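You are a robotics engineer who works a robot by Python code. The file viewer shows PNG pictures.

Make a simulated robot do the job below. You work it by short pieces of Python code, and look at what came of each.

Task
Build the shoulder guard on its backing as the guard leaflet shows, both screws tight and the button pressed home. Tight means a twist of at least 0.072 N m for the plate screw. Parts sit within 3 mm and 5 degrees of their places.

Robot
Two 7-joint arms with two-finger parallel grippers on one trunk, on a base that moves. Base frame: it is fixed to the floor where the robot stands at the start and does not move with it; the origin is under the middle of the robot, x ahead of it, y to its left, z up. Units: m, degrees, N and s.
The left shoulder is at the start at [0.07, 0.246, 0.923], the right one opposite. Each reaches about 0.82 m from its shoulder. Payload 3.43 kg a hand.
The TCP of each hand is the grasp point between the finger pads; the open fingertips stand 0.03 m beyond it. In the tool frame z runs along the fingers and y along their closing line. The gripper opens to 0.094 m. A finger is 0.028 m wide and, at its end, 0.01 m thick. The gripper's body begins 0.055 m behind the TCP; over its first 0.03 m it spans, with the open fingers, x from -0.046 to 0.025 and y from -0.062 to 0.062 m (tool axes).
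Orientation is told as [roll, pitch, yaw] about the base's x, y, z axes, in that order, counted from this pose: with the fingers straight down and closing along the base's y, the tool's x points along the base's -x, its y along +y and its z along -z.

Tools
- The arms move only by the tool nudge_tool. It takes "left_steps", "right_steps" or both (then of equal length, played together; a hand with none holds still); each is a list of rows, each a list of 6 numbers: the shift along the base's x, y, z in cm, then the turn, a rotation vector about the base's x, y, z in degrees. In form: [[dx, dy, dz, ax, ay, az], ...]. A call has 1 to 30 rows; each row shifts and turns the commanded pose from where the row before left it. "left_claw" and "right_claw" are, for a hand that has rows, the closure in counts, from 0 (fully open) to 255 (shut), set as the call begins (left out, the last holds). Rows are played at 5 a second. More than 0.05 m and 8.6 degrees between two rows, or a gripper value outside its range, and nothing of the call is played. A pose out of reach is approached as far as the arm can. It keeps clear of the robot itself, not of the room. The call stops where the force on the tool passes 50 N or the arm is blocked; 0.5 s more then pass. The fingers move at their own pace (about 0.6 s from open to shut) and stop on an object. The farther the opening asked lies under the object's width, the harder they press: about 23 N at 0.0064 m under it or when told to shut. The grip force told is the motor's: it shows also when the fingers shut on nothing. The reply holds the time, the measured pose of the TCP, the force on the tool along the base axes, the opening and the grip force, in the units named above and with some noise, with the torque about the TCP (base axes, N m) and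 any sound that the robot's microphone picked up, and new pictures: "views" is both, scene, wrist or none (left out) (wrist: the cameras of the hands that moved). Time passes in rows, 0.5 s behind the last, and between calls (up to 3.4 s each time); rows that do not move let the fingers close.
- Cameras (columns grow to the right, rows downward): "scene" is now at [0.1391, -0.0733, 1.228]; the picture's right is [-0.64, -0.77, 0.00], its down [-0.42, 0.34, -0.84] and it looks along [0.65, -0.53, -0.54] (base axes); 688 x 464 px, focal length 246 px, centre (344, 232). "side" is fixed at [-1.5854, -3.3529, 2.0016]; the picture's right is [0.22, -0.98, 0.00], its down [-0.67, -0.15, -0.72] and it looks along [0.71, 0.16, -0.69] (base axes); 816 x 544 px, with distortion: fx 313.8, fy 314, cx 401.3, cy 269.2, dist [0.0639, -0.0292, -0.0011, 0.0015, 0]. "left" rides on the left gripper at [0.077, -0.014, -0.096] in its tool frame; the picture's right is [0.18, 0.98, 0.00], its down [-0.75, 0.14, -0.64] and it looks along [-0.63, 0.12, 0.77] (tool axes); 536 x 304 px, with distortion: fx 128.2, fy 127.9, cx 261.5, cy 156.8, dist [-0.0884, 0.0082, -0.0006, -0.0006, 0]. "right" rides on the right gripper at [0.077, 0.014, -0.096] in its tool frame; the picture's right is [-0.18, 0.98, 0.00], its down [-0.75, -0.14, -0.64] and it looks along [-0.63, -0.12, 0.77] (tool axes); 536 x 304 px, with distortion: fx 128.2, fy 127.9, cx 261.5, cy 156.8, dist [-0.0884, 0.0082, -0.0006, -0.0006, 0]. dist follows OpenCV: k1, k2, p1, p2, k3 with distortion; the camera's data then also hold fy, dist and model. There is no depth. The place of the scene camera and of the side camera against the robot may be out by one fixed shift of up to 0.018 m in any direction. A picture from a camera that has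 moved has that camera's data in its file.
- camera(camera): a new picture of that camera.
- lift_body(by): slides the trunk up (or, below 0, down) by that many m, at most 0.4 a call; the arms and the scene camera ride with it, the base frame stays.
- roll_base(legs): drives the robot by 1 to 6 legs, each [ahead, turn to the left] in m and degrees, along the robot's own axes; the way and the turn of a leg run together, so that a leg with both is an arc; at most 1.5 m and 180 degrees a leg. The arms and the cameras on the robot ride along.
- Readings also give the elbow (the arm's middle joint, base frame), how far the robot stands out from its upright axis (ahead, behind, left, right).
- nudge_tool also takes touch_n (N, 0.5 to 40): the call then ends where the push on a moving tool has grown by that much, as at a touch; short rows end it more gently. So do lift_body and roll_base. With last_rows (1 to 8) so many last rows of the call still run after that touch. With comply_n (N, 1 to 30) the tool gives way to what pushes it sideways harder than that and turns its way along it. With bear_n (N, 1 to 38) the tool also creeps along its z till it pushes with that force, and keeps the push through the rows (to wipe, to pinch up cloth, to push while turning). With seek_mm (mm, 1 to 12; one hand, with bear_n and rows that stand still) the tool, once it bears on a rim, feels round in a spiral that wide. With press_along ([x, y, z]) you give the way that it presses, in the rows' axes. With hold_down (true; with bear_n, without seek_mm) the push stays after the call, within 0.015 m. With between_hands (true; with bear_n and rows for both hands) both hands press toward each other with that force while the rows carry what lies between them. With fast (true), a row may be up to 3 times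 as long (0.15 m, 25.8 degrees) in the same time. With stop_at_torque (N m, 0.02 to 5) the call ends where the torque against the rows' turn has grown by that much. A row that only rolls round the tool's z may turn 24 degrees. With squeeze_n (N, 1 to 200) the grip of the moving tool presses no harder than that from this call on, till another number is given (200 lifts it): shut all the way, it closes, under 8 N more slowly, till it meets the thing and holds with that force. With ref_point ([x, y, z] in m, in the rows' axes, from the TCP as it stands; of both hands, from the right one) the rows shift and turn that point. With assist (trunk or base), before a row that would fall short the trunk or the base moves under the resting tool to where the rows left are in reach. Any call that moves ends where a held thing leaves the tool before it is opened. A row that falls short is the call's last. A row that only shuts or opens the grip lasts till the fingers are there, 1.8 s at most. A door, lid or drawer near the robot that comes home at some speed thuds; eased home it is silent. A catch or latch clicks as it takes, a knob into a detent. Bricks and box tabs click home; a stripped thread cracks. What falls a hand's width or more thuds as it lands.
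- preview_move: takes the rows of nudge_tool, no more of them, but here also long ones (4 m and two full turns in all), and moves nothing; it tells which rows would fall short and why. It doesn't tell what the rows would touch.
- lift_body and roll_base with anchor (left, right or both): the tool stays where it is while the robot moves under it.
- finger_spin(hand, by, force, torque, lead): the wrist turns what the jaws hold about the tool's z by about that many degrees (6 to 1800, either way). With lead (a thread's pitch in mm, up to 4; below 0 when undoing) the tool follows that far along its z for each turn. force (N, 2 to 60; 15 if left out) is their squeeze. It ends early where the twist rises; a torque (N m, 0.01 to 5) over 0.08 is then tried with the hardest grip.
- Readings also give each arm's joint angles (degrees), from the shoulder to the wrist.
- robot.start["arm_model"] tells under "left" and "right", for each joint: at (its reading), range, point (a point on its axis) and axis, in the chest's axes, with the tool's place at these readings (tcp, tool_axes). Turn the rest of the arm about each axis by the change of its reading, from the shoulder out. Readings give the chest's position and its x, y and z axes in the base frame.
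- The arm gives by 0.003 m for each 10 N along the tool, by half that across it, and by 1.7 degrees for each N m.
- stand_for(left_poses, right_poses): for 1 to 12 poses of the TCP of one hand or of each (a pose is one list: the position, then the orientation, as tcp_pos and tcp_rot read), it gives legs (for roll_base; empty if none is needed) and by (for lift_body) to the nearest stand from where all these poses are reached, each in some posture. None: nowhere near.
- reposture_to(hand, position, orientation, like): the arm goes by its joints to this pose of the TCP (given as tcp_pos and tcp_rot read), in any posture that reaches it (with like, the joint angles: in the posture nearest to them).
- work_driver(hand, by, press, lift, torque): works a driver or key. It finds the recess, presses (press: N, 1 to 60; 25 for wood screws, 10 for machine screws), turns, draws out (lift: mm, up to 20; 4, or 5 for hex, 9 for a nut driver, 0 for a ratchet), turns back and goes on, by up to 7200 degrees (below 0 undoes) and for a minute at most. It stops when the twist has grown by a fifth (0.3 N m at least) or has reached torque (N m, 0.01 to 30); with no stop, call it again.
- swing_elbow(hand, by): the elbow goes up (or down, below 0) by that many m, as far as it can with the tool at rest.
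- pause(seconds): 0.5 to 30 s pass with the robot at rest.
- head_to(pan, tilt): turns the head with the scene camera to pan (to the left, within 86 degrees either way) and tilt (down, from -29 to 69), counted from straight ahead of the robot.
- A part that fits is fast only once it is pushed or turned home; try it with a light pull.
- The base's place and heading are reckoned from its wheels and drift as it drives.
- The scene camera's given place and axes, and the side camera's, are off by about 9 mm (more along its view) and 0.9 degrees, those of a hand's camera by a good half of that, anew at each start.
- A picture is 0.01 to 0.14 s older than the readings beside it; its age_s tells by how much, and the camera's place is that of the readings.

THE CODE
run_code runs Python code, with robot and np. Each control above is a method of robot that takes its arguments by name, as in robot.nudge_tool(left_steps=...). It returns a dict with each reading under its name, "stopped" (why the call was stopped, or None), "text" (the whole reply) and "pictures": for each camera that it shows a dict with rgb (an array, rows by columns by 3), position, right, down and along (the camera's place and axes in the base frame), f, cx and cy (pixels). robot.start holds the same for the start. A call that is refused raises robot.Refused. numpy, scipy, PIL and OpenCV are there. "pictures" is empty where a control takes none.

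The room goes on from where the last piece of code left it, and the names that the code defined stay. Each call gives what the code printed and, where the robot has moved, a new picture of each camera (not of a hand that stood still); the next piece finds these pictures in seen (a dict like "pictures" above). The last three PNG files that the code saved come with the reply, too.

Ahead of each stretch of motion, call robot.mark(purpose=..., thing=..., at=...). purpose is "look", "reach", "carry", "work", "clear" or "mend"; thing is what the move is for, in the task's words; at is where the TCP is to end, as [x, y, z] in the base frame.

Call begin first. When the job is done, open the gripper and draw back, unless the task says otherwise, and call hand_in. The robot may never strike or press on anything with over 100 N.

Request:
begin()

```text
The code runs in /workdir/runs/start0.
clock: 0.0
left_tcp_pos: [0.418, -0.0743, 1.0835]
left_tcp_rot: [-0.1, 0.0, 0.1]
left_wrist_force: [-0.1, 0.3, 0.1]
left_ft_torque: [0.01, 0.03, 0.0]
left_opening: 0.0941
left_grasp_force: 0.1
left_joint angles: [142.2, -6.1, 77.5, 51.7, 88.8, 139.3, -172.5]
left_elbow: [0.2514, 0.1868, 1.1449]
right_tcp_pos: [0.3777, -0.4488, 1.0766]
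right_tcp_rot: [0.0, 0.0, 0.0]
right_wrist_force: [-0.3, 0.2, 0.3]
right_ft_torque: [-0.03, 0.0, -0.02]
right_opening: 0.0939
right_grasp_force: 0.0
right_joint angles: [169.6, -9.8, -47.9, 84.1, 54.2, -118.1, -5.7]
right_elbow: [0.1428, -0.2177, 1.2051]
trunk travel left (down, up): [-0.503, 0.337]
robot x, y, heading: [-0.0025, -0.0009, 0.2]
stands out: [0.471, 0.272, 0.309, 0.511]
chest position: [0.0001, 0.0003, 0.9221]
chest axes: [[1.0, 0.0, -0.0001], [0.0, 1.0, 0.0002], [0.0001, -0.0002, 1.0]]
head pan, tilt: [-39.4, 32.7]
at 0 s; pictures: scene, right, left, side
```

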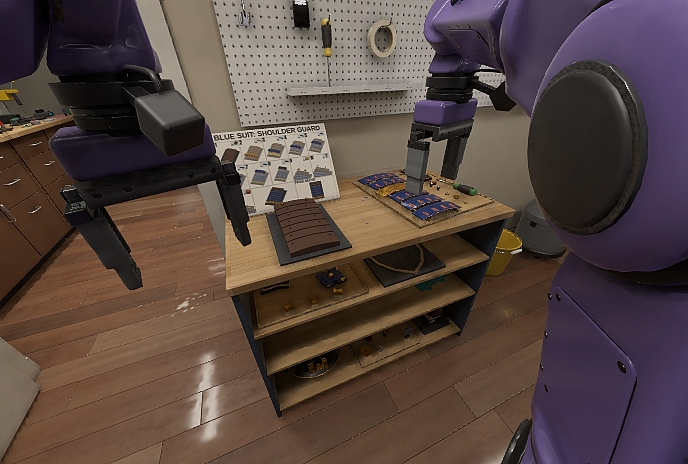

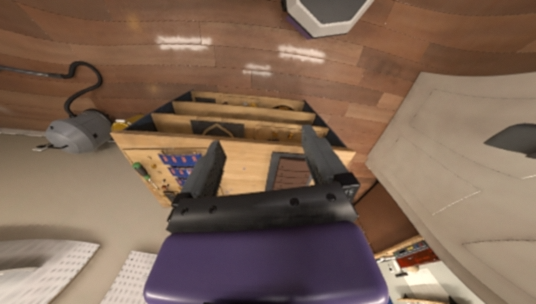

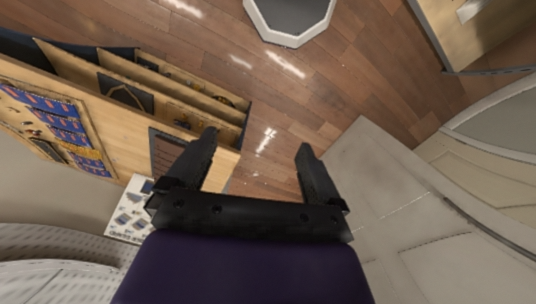

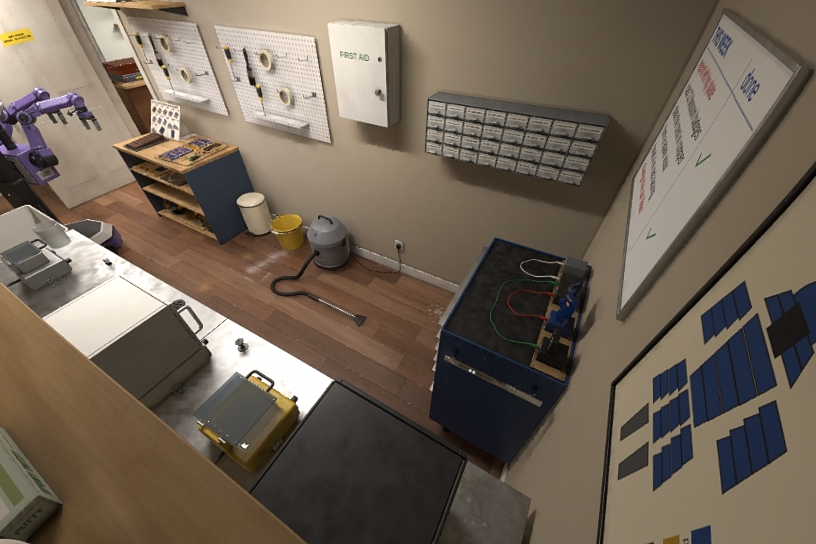

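```python
from PIL import Image
import cv2, json
print(robot.start.keys())
P=robot.start['pictures']
for k,v in P.items():
    print(k,{a:(b if a!='rgb' else b.shape) for a,b in v.items()})
print(robot.start['arm_model'])
def crop(img,x0,y0,x1,y1,s,name):
    im=Image.fromarray(img[y0:y1,x0:x1]).resize((int((x1-x0)*s),int((y1-y0)*s)),Image.LANCZOS); im.save(name)
crop(P['scene']['rgb'],200,110,360,280,6,'a.png')
crop(P['scene']['rgb'],340,150,520,260,6,'b.png')
crop(P['side']['rgb'],100,85,260,200,6,'c.png')
```

```text
dict_keys(['stopped', 'text', 'clock', 'left_tcp_pos', 'left_tcp_rot', 'left_wrist_force', 'left_ft_torque', 'left_opening', 'left_grasp_force', 'left_joint angles', 'left_elbow', 'right_tcp_pos', 'right_tcp_rot', 'right_wrist_force', 'right_ft_torque', 'right_opening', 'right_grasp_force', 'right_joint angles', 'right_elbow', 'trunk travel left (down, up)', 'robot x, y, heading', 'stands out', 'chest position', 'chest axes', 'head pan, tilt', 'pictures', 'arm_model'])
scene {'position': array([ 0.1391, -0.0733,  1.228 ]), 'right': array([-0.6354, -0.7722,  0.    ]), 'down': array([-0.4171,  0.3432, -0.8416]), 'along': array([ 0.6499, -0.5347, -0.5401]), 'f': 245.8, 'cx': 344.0, 'cy': 232.0, 'age_s': 0.031, 'rgb': (464, 688, 3)}
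right {'position': array([ 0.3014, -0.436 ,  1.1722]), 'right': array([1.839e-01, 9.829e-01, 4.000e-04]), 'down': array([ 0.7532, -0.1413,  0.6425]), 'along': array([ 0.6316, -0.1178, -0.7663]), 'f': 128.2, 'cx': 261.5, 'cy': 156.8, 'fy': 127.9, 'dist': array([-0.0884,  0.0082, -0.0006, -0.0006,  0.    ]), 'model': 'radial', 'age_s': 0.035, 'rgb': (304, 536, 3)}
left {'position': array([ 0.3403, -0.0895,  1.1784]), 'right': array([-1.861e-01,  9.825e-01,  2.000e-04]), 'down': array([0.7529, 0.1425, 0.6425]), 'along': array([ 0.6312,  0.1198, -0.7663]), 'f': 128.2, 'cx': 261.5, 'cy': 156.8, 'fy': 127.9, 'dist': array([-0.0884,  0.0082, -0.0006, -0.0006,  0.    ]), 'model': 'radial', 'age_s': 0.029, 'rgb': (304, 536, 3)}
side {'position': array([-1.5854, -3.3529,  2.0016]), 'right': array([ 0.2186, -0.9758,  0.    ]), 'down': array([-0.6741, -0.151 , -0.7231]), 'along': array([ 0.7056,  0.1581, -0.6908]), 'f': 313.8, 'cx': 401.3, 'cy': 269.2, 'fy': 314.0, 'dist': array([ 0.0639, -0.0292, -0.0011,  0.0015,  0.    ]), 'model': 'radial', 'age_s': 0.122, 'rgb': (544, 816, 3)}
{'left': {'at': [142.15, -6.08, 77.55, 51.66, 88.77, 139.27, -172.46], 'range': [[-66.0, 170.0], [-23.0, 147.0], [-147.0, 147.0], [2.0, 144.0], [-164.0, 164.0], [-164.0, 164.0], [-172.0, 172.0]], 'point': [[0.0699, 0.1772, 0.0], [0.0699, 0.2464, 0.0], [0.1229, 0.2372, 0.0682], [0.2497, 0.187, 0.2211], [0.3114, 0.1138, 0.2774], [0.4165, -0.0743, 0.3501], [0.4166, -0.0744, 0.2951]], 'axis': [[0.0, -1.0, 0.0002], [-0.7897, 0.0001, 0.6135], [-0.6101, 0.1058, -0.7853], [0.7851, 0.2143, -0.5811], [-0.4622, 0.8273, -0.3194], [0.1112, 0.8594, 0.4991], [-0.0006, 0.0013, 1.0]], 'slides': [False, False, False, False, False, False, False], 'tcp': [0.4166, -0.0746, 0.1601], 'tool_axes': [[-1.0, -0.0026, -0.0006], [-0.0026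, 1.0, -0.0013], [0.0006, -0.0013, -1.0]]}, 'right': {'at': [169.6, -9.8, -47.94, 84.07, 54.16, -118.08, -5.74], 'range': [[-66.0, 170.0], [-23.0, 147.0], [-147.0, 147.0], [2.0, 144.0], [-164.0, 164.0], [-164.0, 164.0], [-172.0, 172.0]], 'point': [[0.0699, -0.1769, 0.0001], [0.0699, -0.2461, 0.0001], [0.0853, -0.2313, 0.0843], [0.1416, -0.2185, 0.2808], [0.2193, -0.2872, 0.3205], [0.3777, -0.4487, 0.3441], [0.3777, -0.4488, 0.2891]], 'axis': [[0.0, -1.0, 0.0002], [0.9836, 0.0, -0.1804], [0.1778, 0.1704, 0.9692], [0.7097, 0.6601, -0.2463], [0.6964, -0.7101, 0.1038], [-0.0862, -0.8619, -0.4997], [0.0007, -0.0006, -1.0]], 'slides': [False, False, False, False, False, False, False], 'tcp': [0.3778, -0.4489, 0.1541], 'tool_axes': [[-1.0, -0.0001, -0.0007], [-0.0001, 1.0, -0.0006], [0.0007, -0.0006, -1.0]]}}
at 0 s; pictures: a.png, b.png, c.png
```

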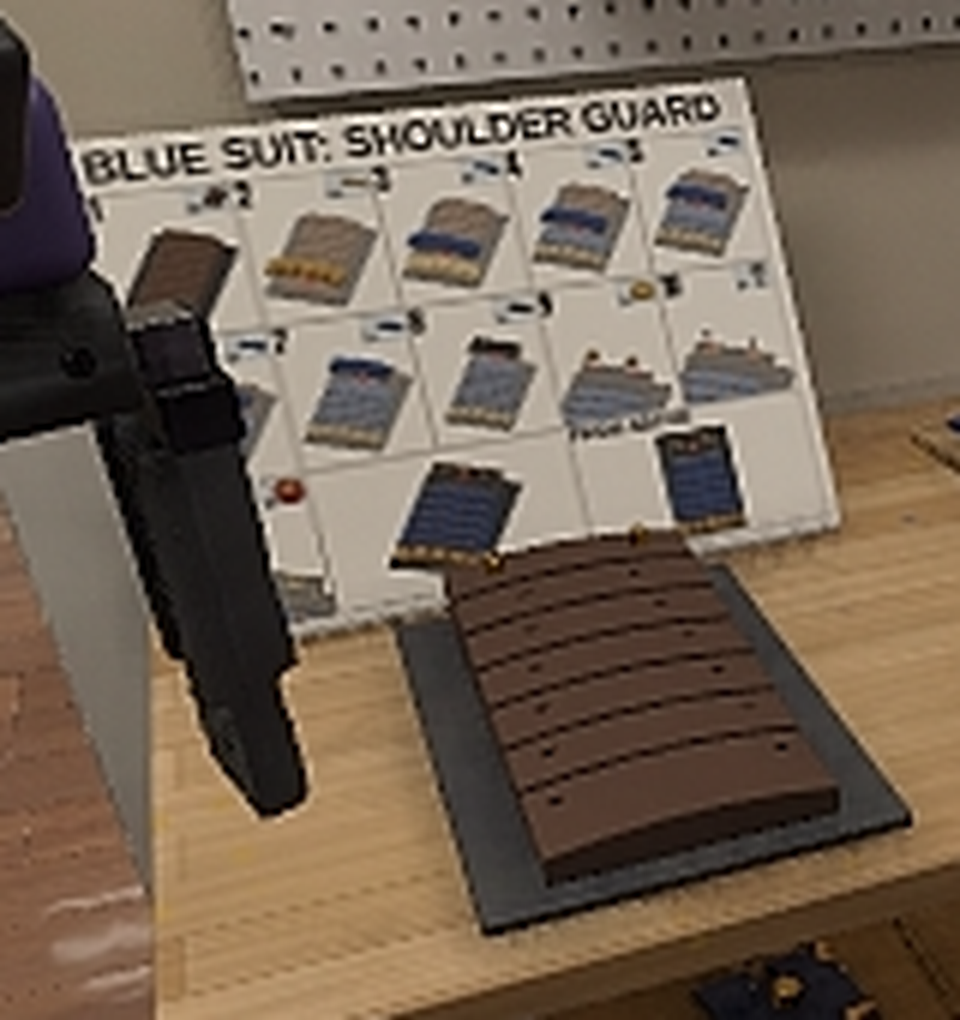

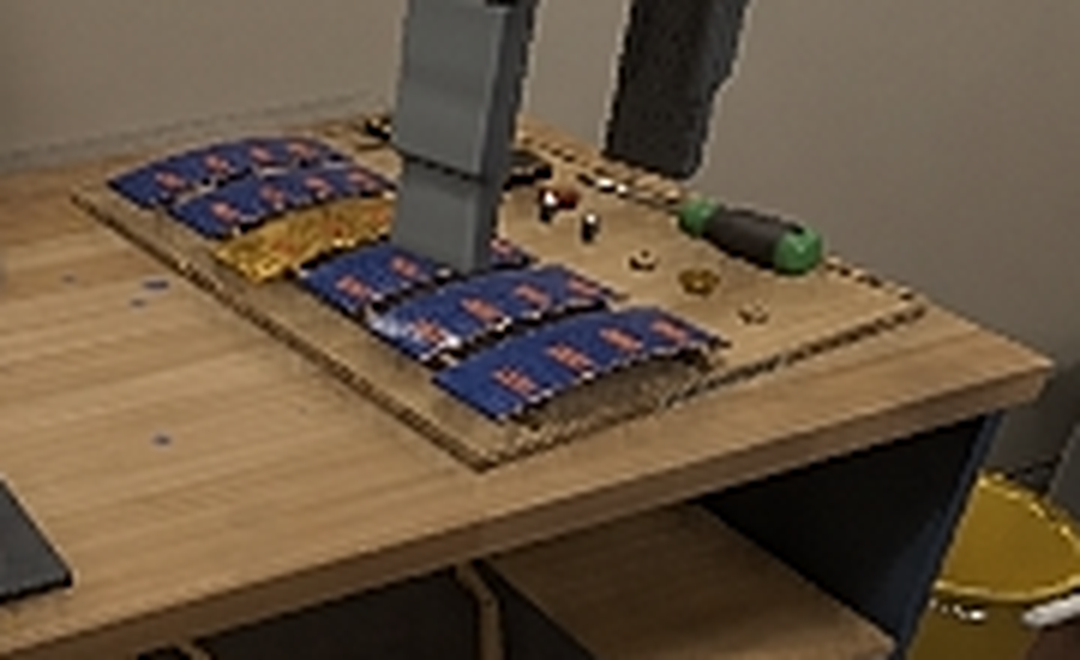

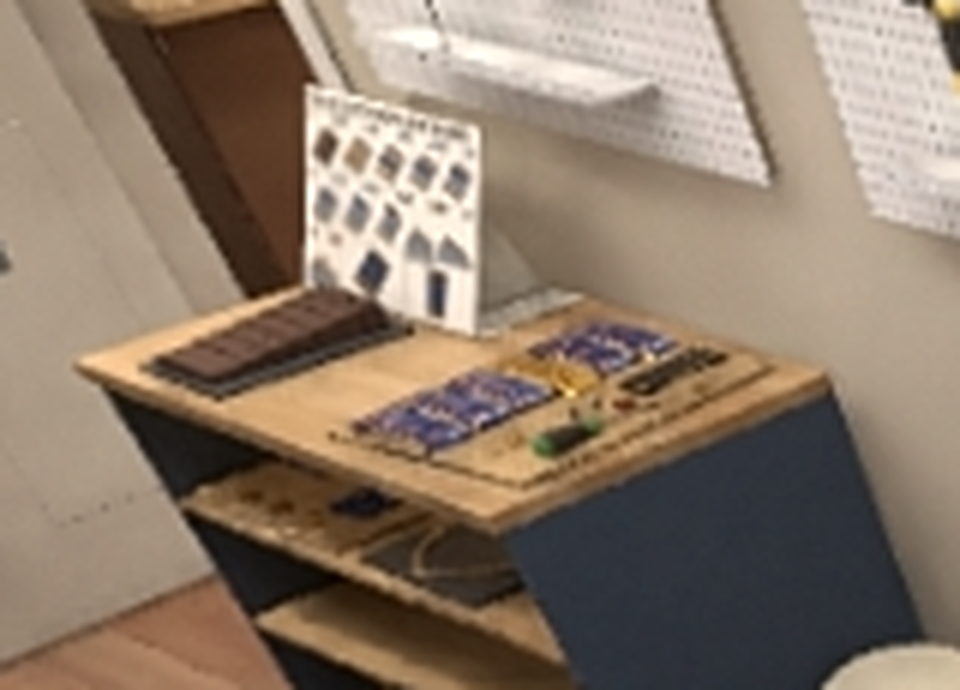

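```python
lib='''
import numpy as np, cv2
from PIL import Image, ImageDraw
from scipy.spatial.transform import Rotation as Rot
def Kof(c): return np.array([[c['f'],0,c['cx']],[0,c.get('fy',c['f']),c['cy']],[0,0,1.]])
def Dof(c): return np.array(c.get('dist',np.zeros(5)),float)
def Rof(c):
    R=np.array([c['right'],c['down'],c['along']],float)
    U,S,V=np.linalg.svd(R); return U@V
def undist(c,uv):
    K=Kof(c);D=Dof(c)
    uv=np.atleast_2d(np.array(uv,float))
    xd=(uv-K[:2,2])/np.array([K[0,0],K[1,1]])
    x=xd.copy()
    for i in range(60):
        r2=(x**2).sum(1); rad=1+D[0]*r2+D[1]*r2**2+D[4]*r2**3
        dx=2*D[2]*x[:,0]*x[:,1]+D[3]*(r2+2*x[:,0]**2); dy=D[2]*(r2+2*x[:,1]**2)+2*D[3]*x[:,0]*x[:,1]
        x=(xd-np.c_[dx,dy])/rad[:,None]
    return x
def ray(c,uv):
    x=undist(c,uv); d=np.c_[x,np.ones(len(x))]@Rof(c)
    d/=np.linalg.norm(d,axis=1)[:,None]
    return d[0] if np.ndim(uv)==1 else d
def proj(c,p):
    q=(np.atleast_2d(np.array(p,float))-c['position'])@Rof(c).T
    K=Kof(c);D=Dof(c)
    x=q[:,:2]/q[:,2:3]
    r2=(x**2).sum(1); rad=1+D[0]*r2+D[1]*r2**2+D[4]*r2**3
    dx=2*D[2]*x[:,0]*x[:,1]+D[3]*(r2+2*x[:,0]**2); dy=D[2]*(r2+2*x[:,1]**2)+2*D[3]*x[:,0]*x[:,1]
    u=(x*rad[:,None]+np.c_[dx,dy])*np.array([K[0,0],K[1,1]])+K[:2,2]
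    return u[0] if np.ndim(p)==1 else u
def onz(c,uv,z):
    d=np.atleast_2d(ray(c,uv)); p=c['position']+d*((z-c['position'][2])/d[:,2])[:,None]
    return p[0] if np.ndim(uv)==1 else p
def tri(obs):
    A=np.zeros((3,3));b=np.zeros(3)
    for c,uv in obs:
        d=ray(c,uv);M=np.eye(3)-np.outer(d,d);A+=M;b+=M@c['position']
    p=np.linalg.solve(A,b)
    return p,[np.round(proj(c,p)-np.array(uv),1) for c,uv in obs]
def crop(img,x0,y0,x1,y1,s,name,grid=0,gamma=1.0):
    if isinstance(img,dict): img=img['rgb']
    a=img[y0:y1,x0:x1]
    if gamma!=1: a=(255*(a/255.)**gamma).astype(np.uint8)
    im=Image.fromarray(a).resize((int(a.shape[1]*s),int(a.shape[0]*s)),Image.BICUBIC)
    if grid:
        d=ImageDraw.Draw(im)
        for x in range((x0//grid+1)*grid,x1,grid):
            d.line([((x-x0+.5)*s,0),((x-x0+.5)*s,8)],fill=(0,255,0)); d.text(((x-x0+.5)*s+2,8),str(x),fill=(0,255,0))
        for y in range((y0//grid+1)*grid,y1,grid):
            d.line([(0,(y-y0+.5)*s),(8,(y-y0+.5)*s)],fill=(0,255,0)); d.text((10,(y-y0+.5)*s-4),str(y),fill=(0,255,0))
    if name: im.save(name)
    return im
'''
open('lib.py','w').write(lib); exec(lib)
np.set_printoptions(precision=4,suppress=True,linewidth=160)
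S=P['scene'];D=P['side']
def un(x0,y0,s,u,v): return [x0+u/s-.5,y0+v/s-.5]
print('front right',tri([(S,un(340,150,6,1050,362)),(D,un(100,85,6,497,525))]))
print('front left',tri([(S,[226,290]),(D,un(100,85,6,75,362))]))
print('leaf top r',tri([(S,un(200,110,6,743,80)),(D,un(100,85,6,480,125))]))
print('leaf bot r',tri([(S,un(200,110,6,840,525)),(D,un(100,85,6,476,335))]))
print('mat fr',tri([(S,un(200,110,6,912,820)),(D,un(100,85,6,220,395))]))
print('mat fl',tri([(S,un(200,110,6,485,932)),(D,un(100,85,6,140,367))]))
print('tray fl',tri([(S,un(340,150,6,480,468)),(D,un(100,85,6,330,435))]))
print('tray fr',tri([(S,un(340,150,6,925,310)),(D,un(100,85,6,527,485))]))
```

```text
front right (array([ 0.3717, -1.1174,  0.7861]), [array([0.2, 0.5]), array([ 0.1, -0.3])])
front left (array([ 0.6843, -0.127 ,  0.7686]), [array([-0.8, -3.2]), array([-0.2,  0.9])])
leaf top r (array([ 1.0383, -0.7042,  1.055 ]), [array([0.3, 1.2]), array([-0.2, -0.6])])
leaf bot r (array([ 0.8917, -0.6676,  0.7899]), [array([-0. , -0.1]), array([0. , 0.1])])
mat fr (array([ 0.5997, -0.4795,  0.7903]), [array([-0.6, -2.1]), array([-0.1,  0.8])])
mat fl (array([ 0.666 , -0.2733,  0.7839]), [array([-0.7, -2.4]), array([-0.1,  0.8])])
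tray fl (array([ 0.5293, -0.7265,  0.791 ]), [array([-0.4, -1.1]), array([-0.1,  0.5])])
tray fr (array([ 0.4509, -1.1071,  0.8004]), [array([-0.1, -0.3]), array([-0. ,  0.2])])
at 0 s; pictures: none, as the robot has not moved
```

```python
lib2='''
def topview(c,z,o,ang,x0,x1,y0,y1,res,name=None,grid=0.05,img=None):
    # picture: up = +X (local), left = +Y (local)
    ca,sa=np.cos(np.radians(ang)),np.sin(np.radians(ang))
    xs=np.arange(x1,x0,-res); ys=np.arange(y1,y0,-res)
    X,Y=np.meshgrid(xs,ys,indexing='ij')
    Z=z(X,Y) if callable(z) else np.full(X.shape,z)
    p=np.stack([o[0]+ca*X-sa*Y,o[1]+sa*X+ca*Y,Z],-1).reshape(-1,3)
    uv=proj(c,p).reshape(X.shape+(2,)).astype(np.float32)
    dep=((p-c['position'])@Rof(c)[2]).reshape(X.shape)
    uv[dep<0.01]=-100
    out=cv2.remap((c['rgb'] if img is None else img),uv[...,0],uv[...,1],cv2.INTER_CUBIC)
    im=Image.fromarray(np.clip(out,0,255).astype(np.uint8))
    if grid:
        d=ImageDraw.Draw(im)
        for x in np.arange(np.ceil(x0/grid)*grid,x1,grid):
            r=(x1-x)/res; d.line([(0,r),(10,r)],fill=(0,255,0)); d.text((12,r-5),'%.3f'%x,fill=(0,255,0))
            for y in np.arange(np.ceil(y0/grid)*grid,y1,grid):
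                cc=(y1-y)/res; d.line([(cc-2,r),(cc+2,r)],fill=(0,255,0)); d.line([(cc,r-2),(cc,r+2)],fill=(0,255,0))
        for y in np.arange(np.ceil(y0/grid)*grid,y1,grid):
            cc=(y1-y)/res; d.line([(cc,0),(cc,10)],fill=(0,255,0)); d.text((cc-14,12),'%.3f'%y,fill=(0,255,0))
    if name: im.save(name)
    return im
def avg(cam,n=8):
    L=[robot.camera(camera=cam)['pictures'][cam] for i in range(n)]
    c=dict(L[-1]); c['rgbf']=np.mean([l['rgb'].astype(float) for l in L],0); c['rgb']=np.clip(c['rgbf']+.5,0,255).astype(np.uint8)
    for k in ('position','right','down','along'): c[k]=np.mean([l[k] for l in L],0)
    return c
'''
open('lib2.py','w').write(lib2); exec(lib2)
for uv in ([226,290],un(340,150,6,1050,362)): print(onz(S,uv,0.785))
topview(S,0.785,[0,0],-17.5,0.5,1.35,-1.05,0.2,0.001,'a.png',0.1)
topview(S,0.0,[0,0],-17.5,-0.2,1.6,-1.6,0.8,0.002,'b.png',0.2)
topview(P['left'],0.0,[0,0],-17.5,-0.6,1.6,-1.2,1.2,0.003,'c.png',0.2)
```

```text
[ 0.6527 -0.1231  0.785 ]
[ 0.3746 -1.1242  0.785 ]
at 0 s; pictures: a.png, b.png, c.png
```

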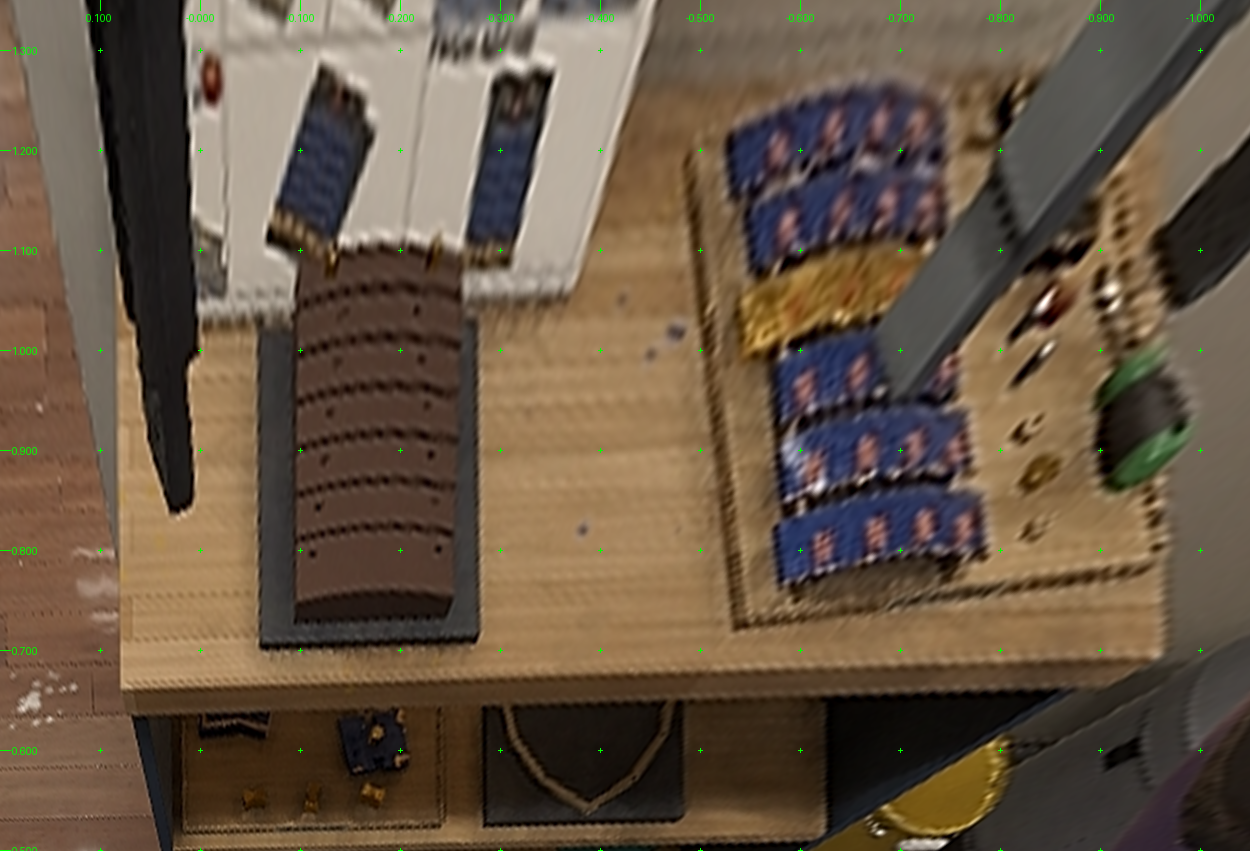

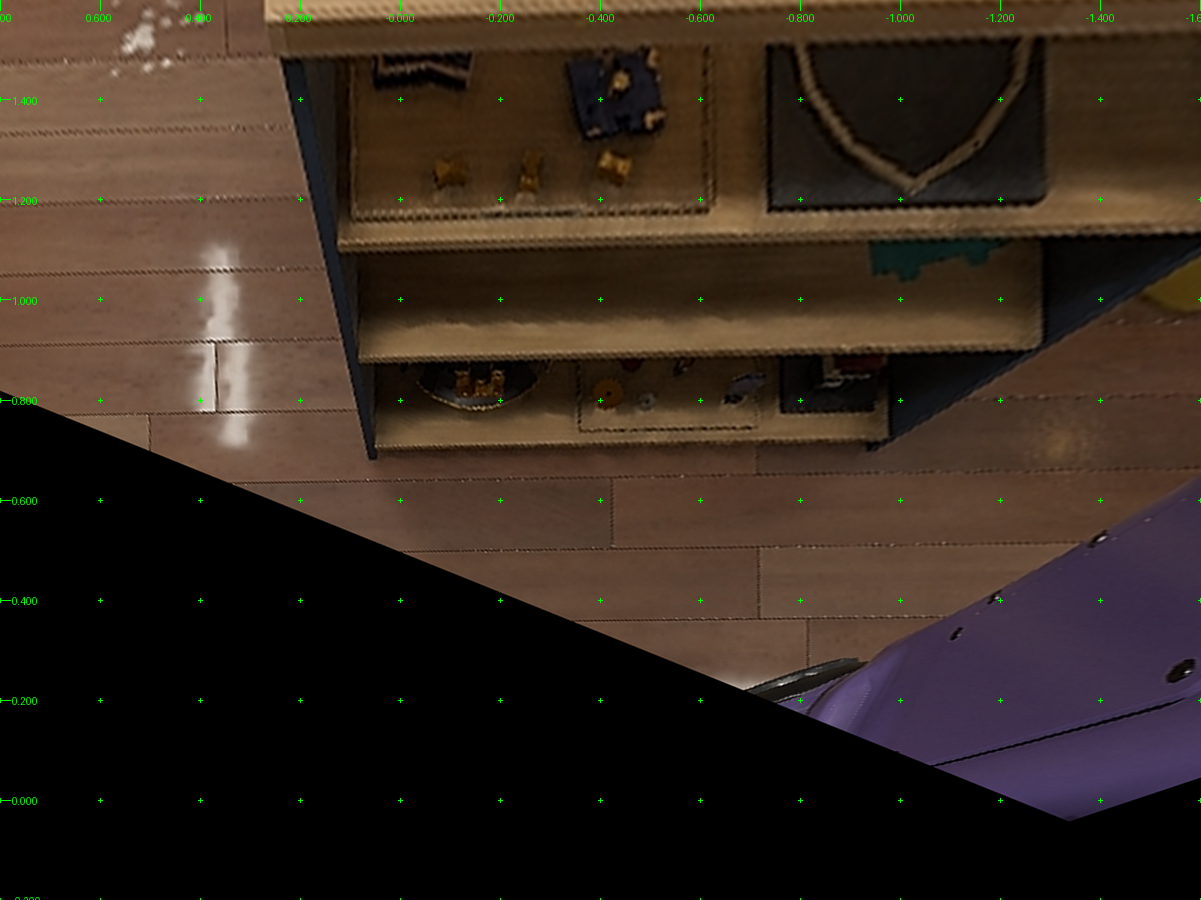

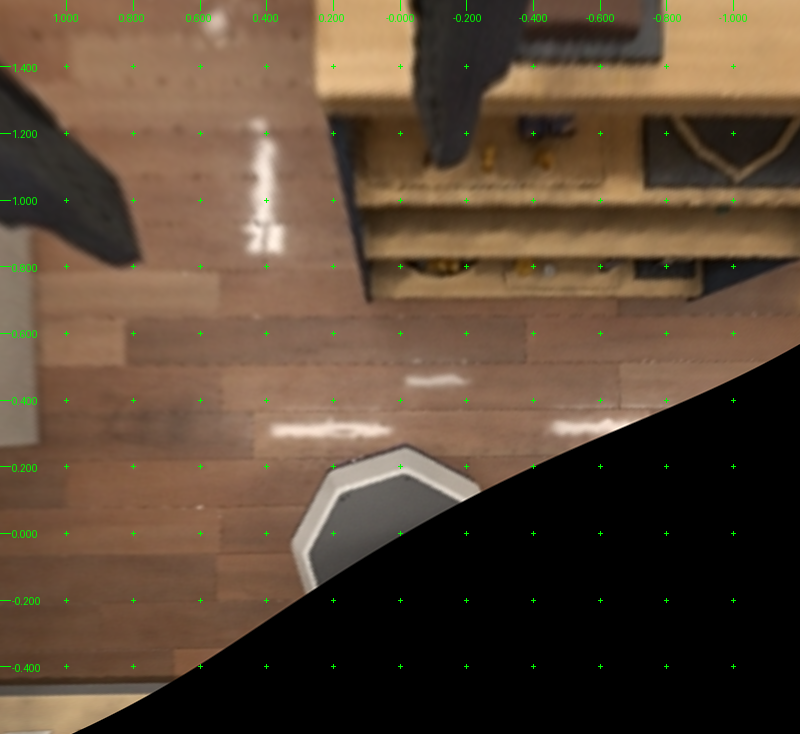

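```python
S0=avg('scene',16); D0=avg('side',16)
crop(D0,0,60,200,280,5,'a.png')
crop(S0,205,115,345,225,9,'b.png')
crop(D0,145,125,235,175,14,'c.png')
r=robot.camera(camera='scene'); print(r['text'])
```

```text
taken
at 0 s; pictures: a.png, b.png, c.png
```

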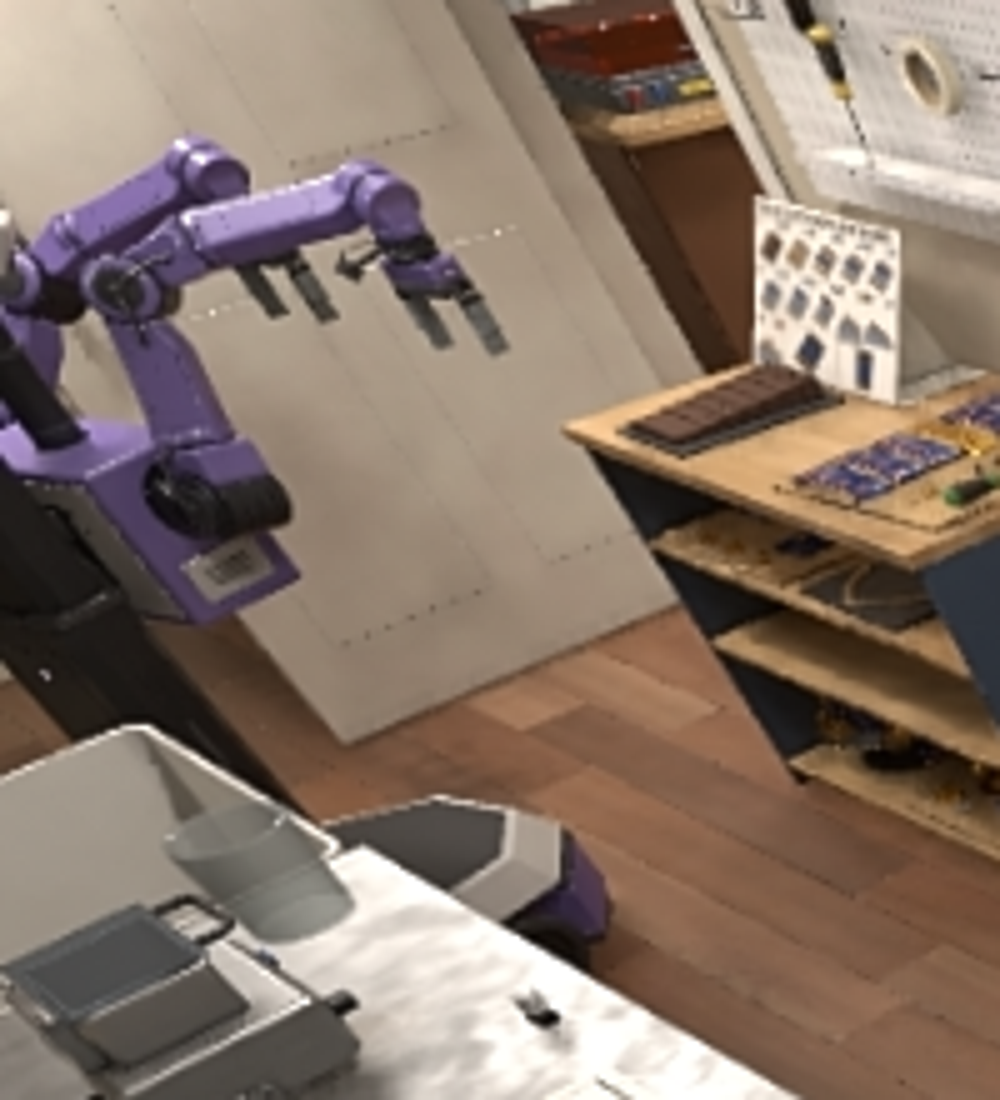

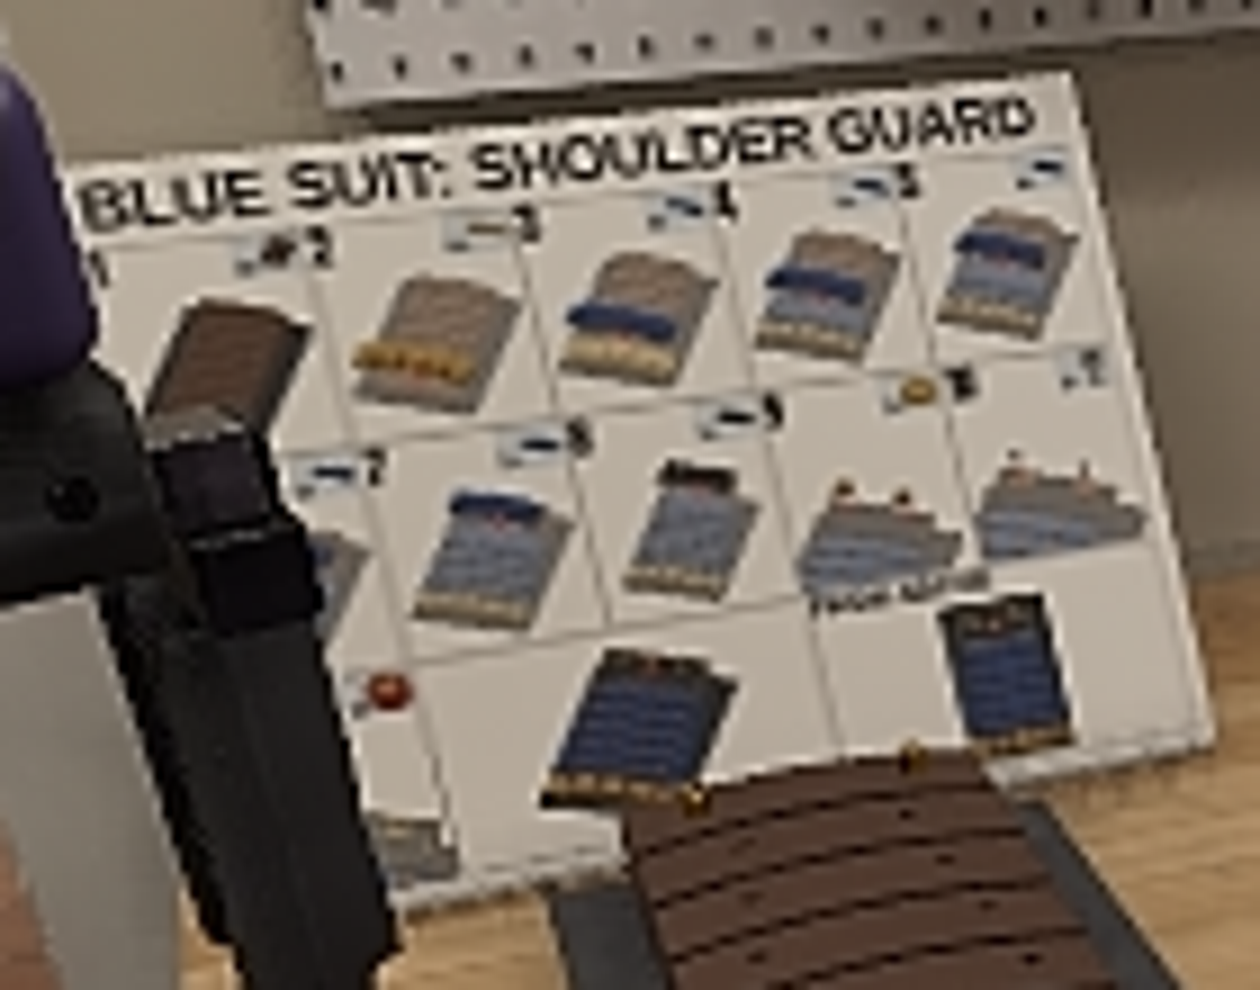

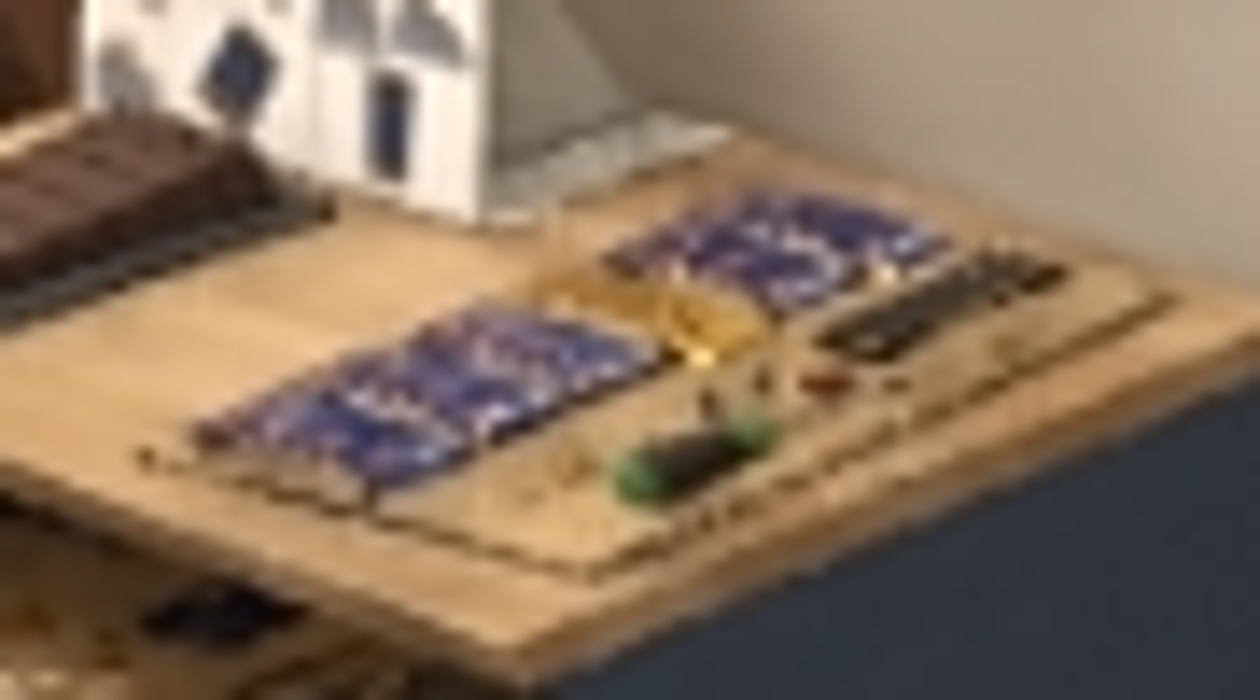

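```python
AM=robot.start['arm_model']
lib3='''
from scipy.optimize import least_squares
R0=np.array([[-1,0,0],[0,1,0],[0,0,-1.]])
def rpy2R(r): return Rot.from_euler('xyz',r,degrees=True).as_matrix()@R0
def R2rpy(R): return Rot.from_matrix(R@R0.T).as_euler('xyz',degrees=True)
def rv(ax,deg): return Rot.from_rotvec(np.array(ax,float)/np.linalg.norm(ax)*np.radians(deg)).as_matrix()
def Rz(d): return rv([0,0,1],d)
def Ry(d): return rv([0,1,0],d)
def Rx(d): return rv([1,0,0],d)
def _rod(a,t):
    K=np.array([[0,-a[2],a[1]],[a[2],0,-a[0]],[-a[1],a[0],0]]); return np.eye(3)+np.sin(t)*K+(1-np.cos(t))*K@K
def fk(h,q,full=False):
    m=AM[h]; R=np.eye(3); t=np.zeros(3); pts=[];axs=[]
    for i in range(7):
        a=np.array(m['axis'][i]); a=a/np.linalg.norm(a); p=np.array(m['point'][i])
        pts.append(R@p+t); axs.append(R@a)
        Ri=_rod(a,np.radians(q[i]-m['at'][i])); t=t+R@(p-Ri@p); R=R@Ri
    T=np.array(m['tool_axes']).T
    if full: return R@np.array(m['tcp'])+t,R@T,np.array(pts),np.array(axs)
    return R@np.array(m['tcp'])+t,R@T
def ik(h,p,R,q0,it=60,margin=3):
    rg=np.array(AM[h]['range']); lo=rg[:,0]+margin; hi=rg[:,1]-margin; q=np.clip(np.array(q0,float),lo,hi)
    for i in range(it):
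        pp,RR,pts,axs=fk(h,q,True)
        e=np.r_[p-pp,0.2*Rot.from_matrix(R@RR.T).as_rotvec()]
        if np.linalg.norm(e)<2e-4: break
        J=np.r_[np.cross(axs,pp-pts).T,0.2*axs.T]
        act=np.ones(7)
        for k in range(3):
            Ja=J*act; dq=np.degrees(Ja.T@np.linalg.solve(Ja@Ja.T+1e-4*np.eye(6),e))
            bad=((q<=lo+1e-6)&(dq<0))|((q>=hi-1e-6)&(dq>0))
            if not bad.any(): break
            act[bad]=0
        dq*=min(1,15/max(1e-9,np.abs(dq).max())); q=np.clip(q+dq,lo,hi)
    return q,np.linalg.norm(e)
'''
open('lib3.py','w').write(lib3); exec(lib3)
for h in ('left','right'):
    p,R,pts,axs=fk(h,AM[h]['at'],True); print(np.linalg.norm(pts[3]-pts[1]),np.linalg.norm(pts[5]-pts[3]),np.linalg.norm(p-pts[5]))
    ds=[np.linalg.norm(fk(h,[0,0,0,a,0,0,0],True)[2][5]-pts[1]) for a in (2,10,20,40,60,90,144)]; print(ds)
    print(fk(h,[0,0,0,0,0,0,0],True)[2])
BA=-16.0
topview(S0,0.80,[0,0],BA,0.6,1.3,-1.05,0.1,0.001,'a.png',0.05)
topview(D0,0.80,[0,0],BA,0.6,1.3,-1.05,0.1,0.001,'b.png',0.05)
def b2w(X,Y,z=0): return Rz(BA)@np.array([X,Y,z])
def w2b(p): return Rz(-BA)@np.array(p)
poses=[list(b2w(*p))+[0,0,BA+90] for p in ([1.13,-0.66,0.81],[0.78,-0.68,0.81],[0.77,-0.21,0.83],[1.0,-0.21,0.87])]
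print(robot.stand_for(right_poses=poses))
```

```text
0.2911041222655564 0.33576916177636085 0.1900002631577125
[np.float64(0.6250170112530622), np.float64(0.626869855031187), np.float64(0.624913312700776), np.float64(0.6068574177955325), np.float64(0.5704699398894763), np.float64(0.4841348256612697), np.float64(0.25270177773703173)]
[[ 0.0699  0.1772  0.    ]
 [ 0.0699  0.2464 -0.    ]
 [ 0.0699  0.2464 -0.0869]
 [ 0.0403  0.2463 -0.2896]
 [ 0.0699  0.2463 -0.3967]
 [ 0.0699  0.2462 -0.6241]
 [ 0.0698  0.2462 -0.6791]]
0.2910242945185161 0.33577096360465714 0.19000013157890183
[np.float64(0.6248743897866121), np.float64(0.6267453428527859), np.float64(0.6248124228238964), np.float64(0.6068063661208393), np.float64(0.5704709468128826), np.float64(0.4842148751636426), np.float64(0.2529154764791688)]
[[ 0.0699 -0.1769  0.0001]
 [ 0.0699 -0.2461  0.0001]
 [ 0.07   -0.2461 -0.0867]
 [ 0.0403 -0.2461 -0.2894]
 [ 0.0699 -0.2461 -0.3964]
 [ 0.07   -0.2462 -0.6238]
 [ 0.07   -0.2463 -0.6788]]
{'stopped': None, 'text': 'legs: [[0.0, -51.3], [0.4802, 0.0], [0.0, 66.3]]\nby: 0.0', 'legs': [[0.0, -51.3], [0.4802, 0.0], [0.0, 66.3]], 'by': 0.0, 'pictures': {}}
at 0 s; pictures: scene, side, a.png, b.png
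```

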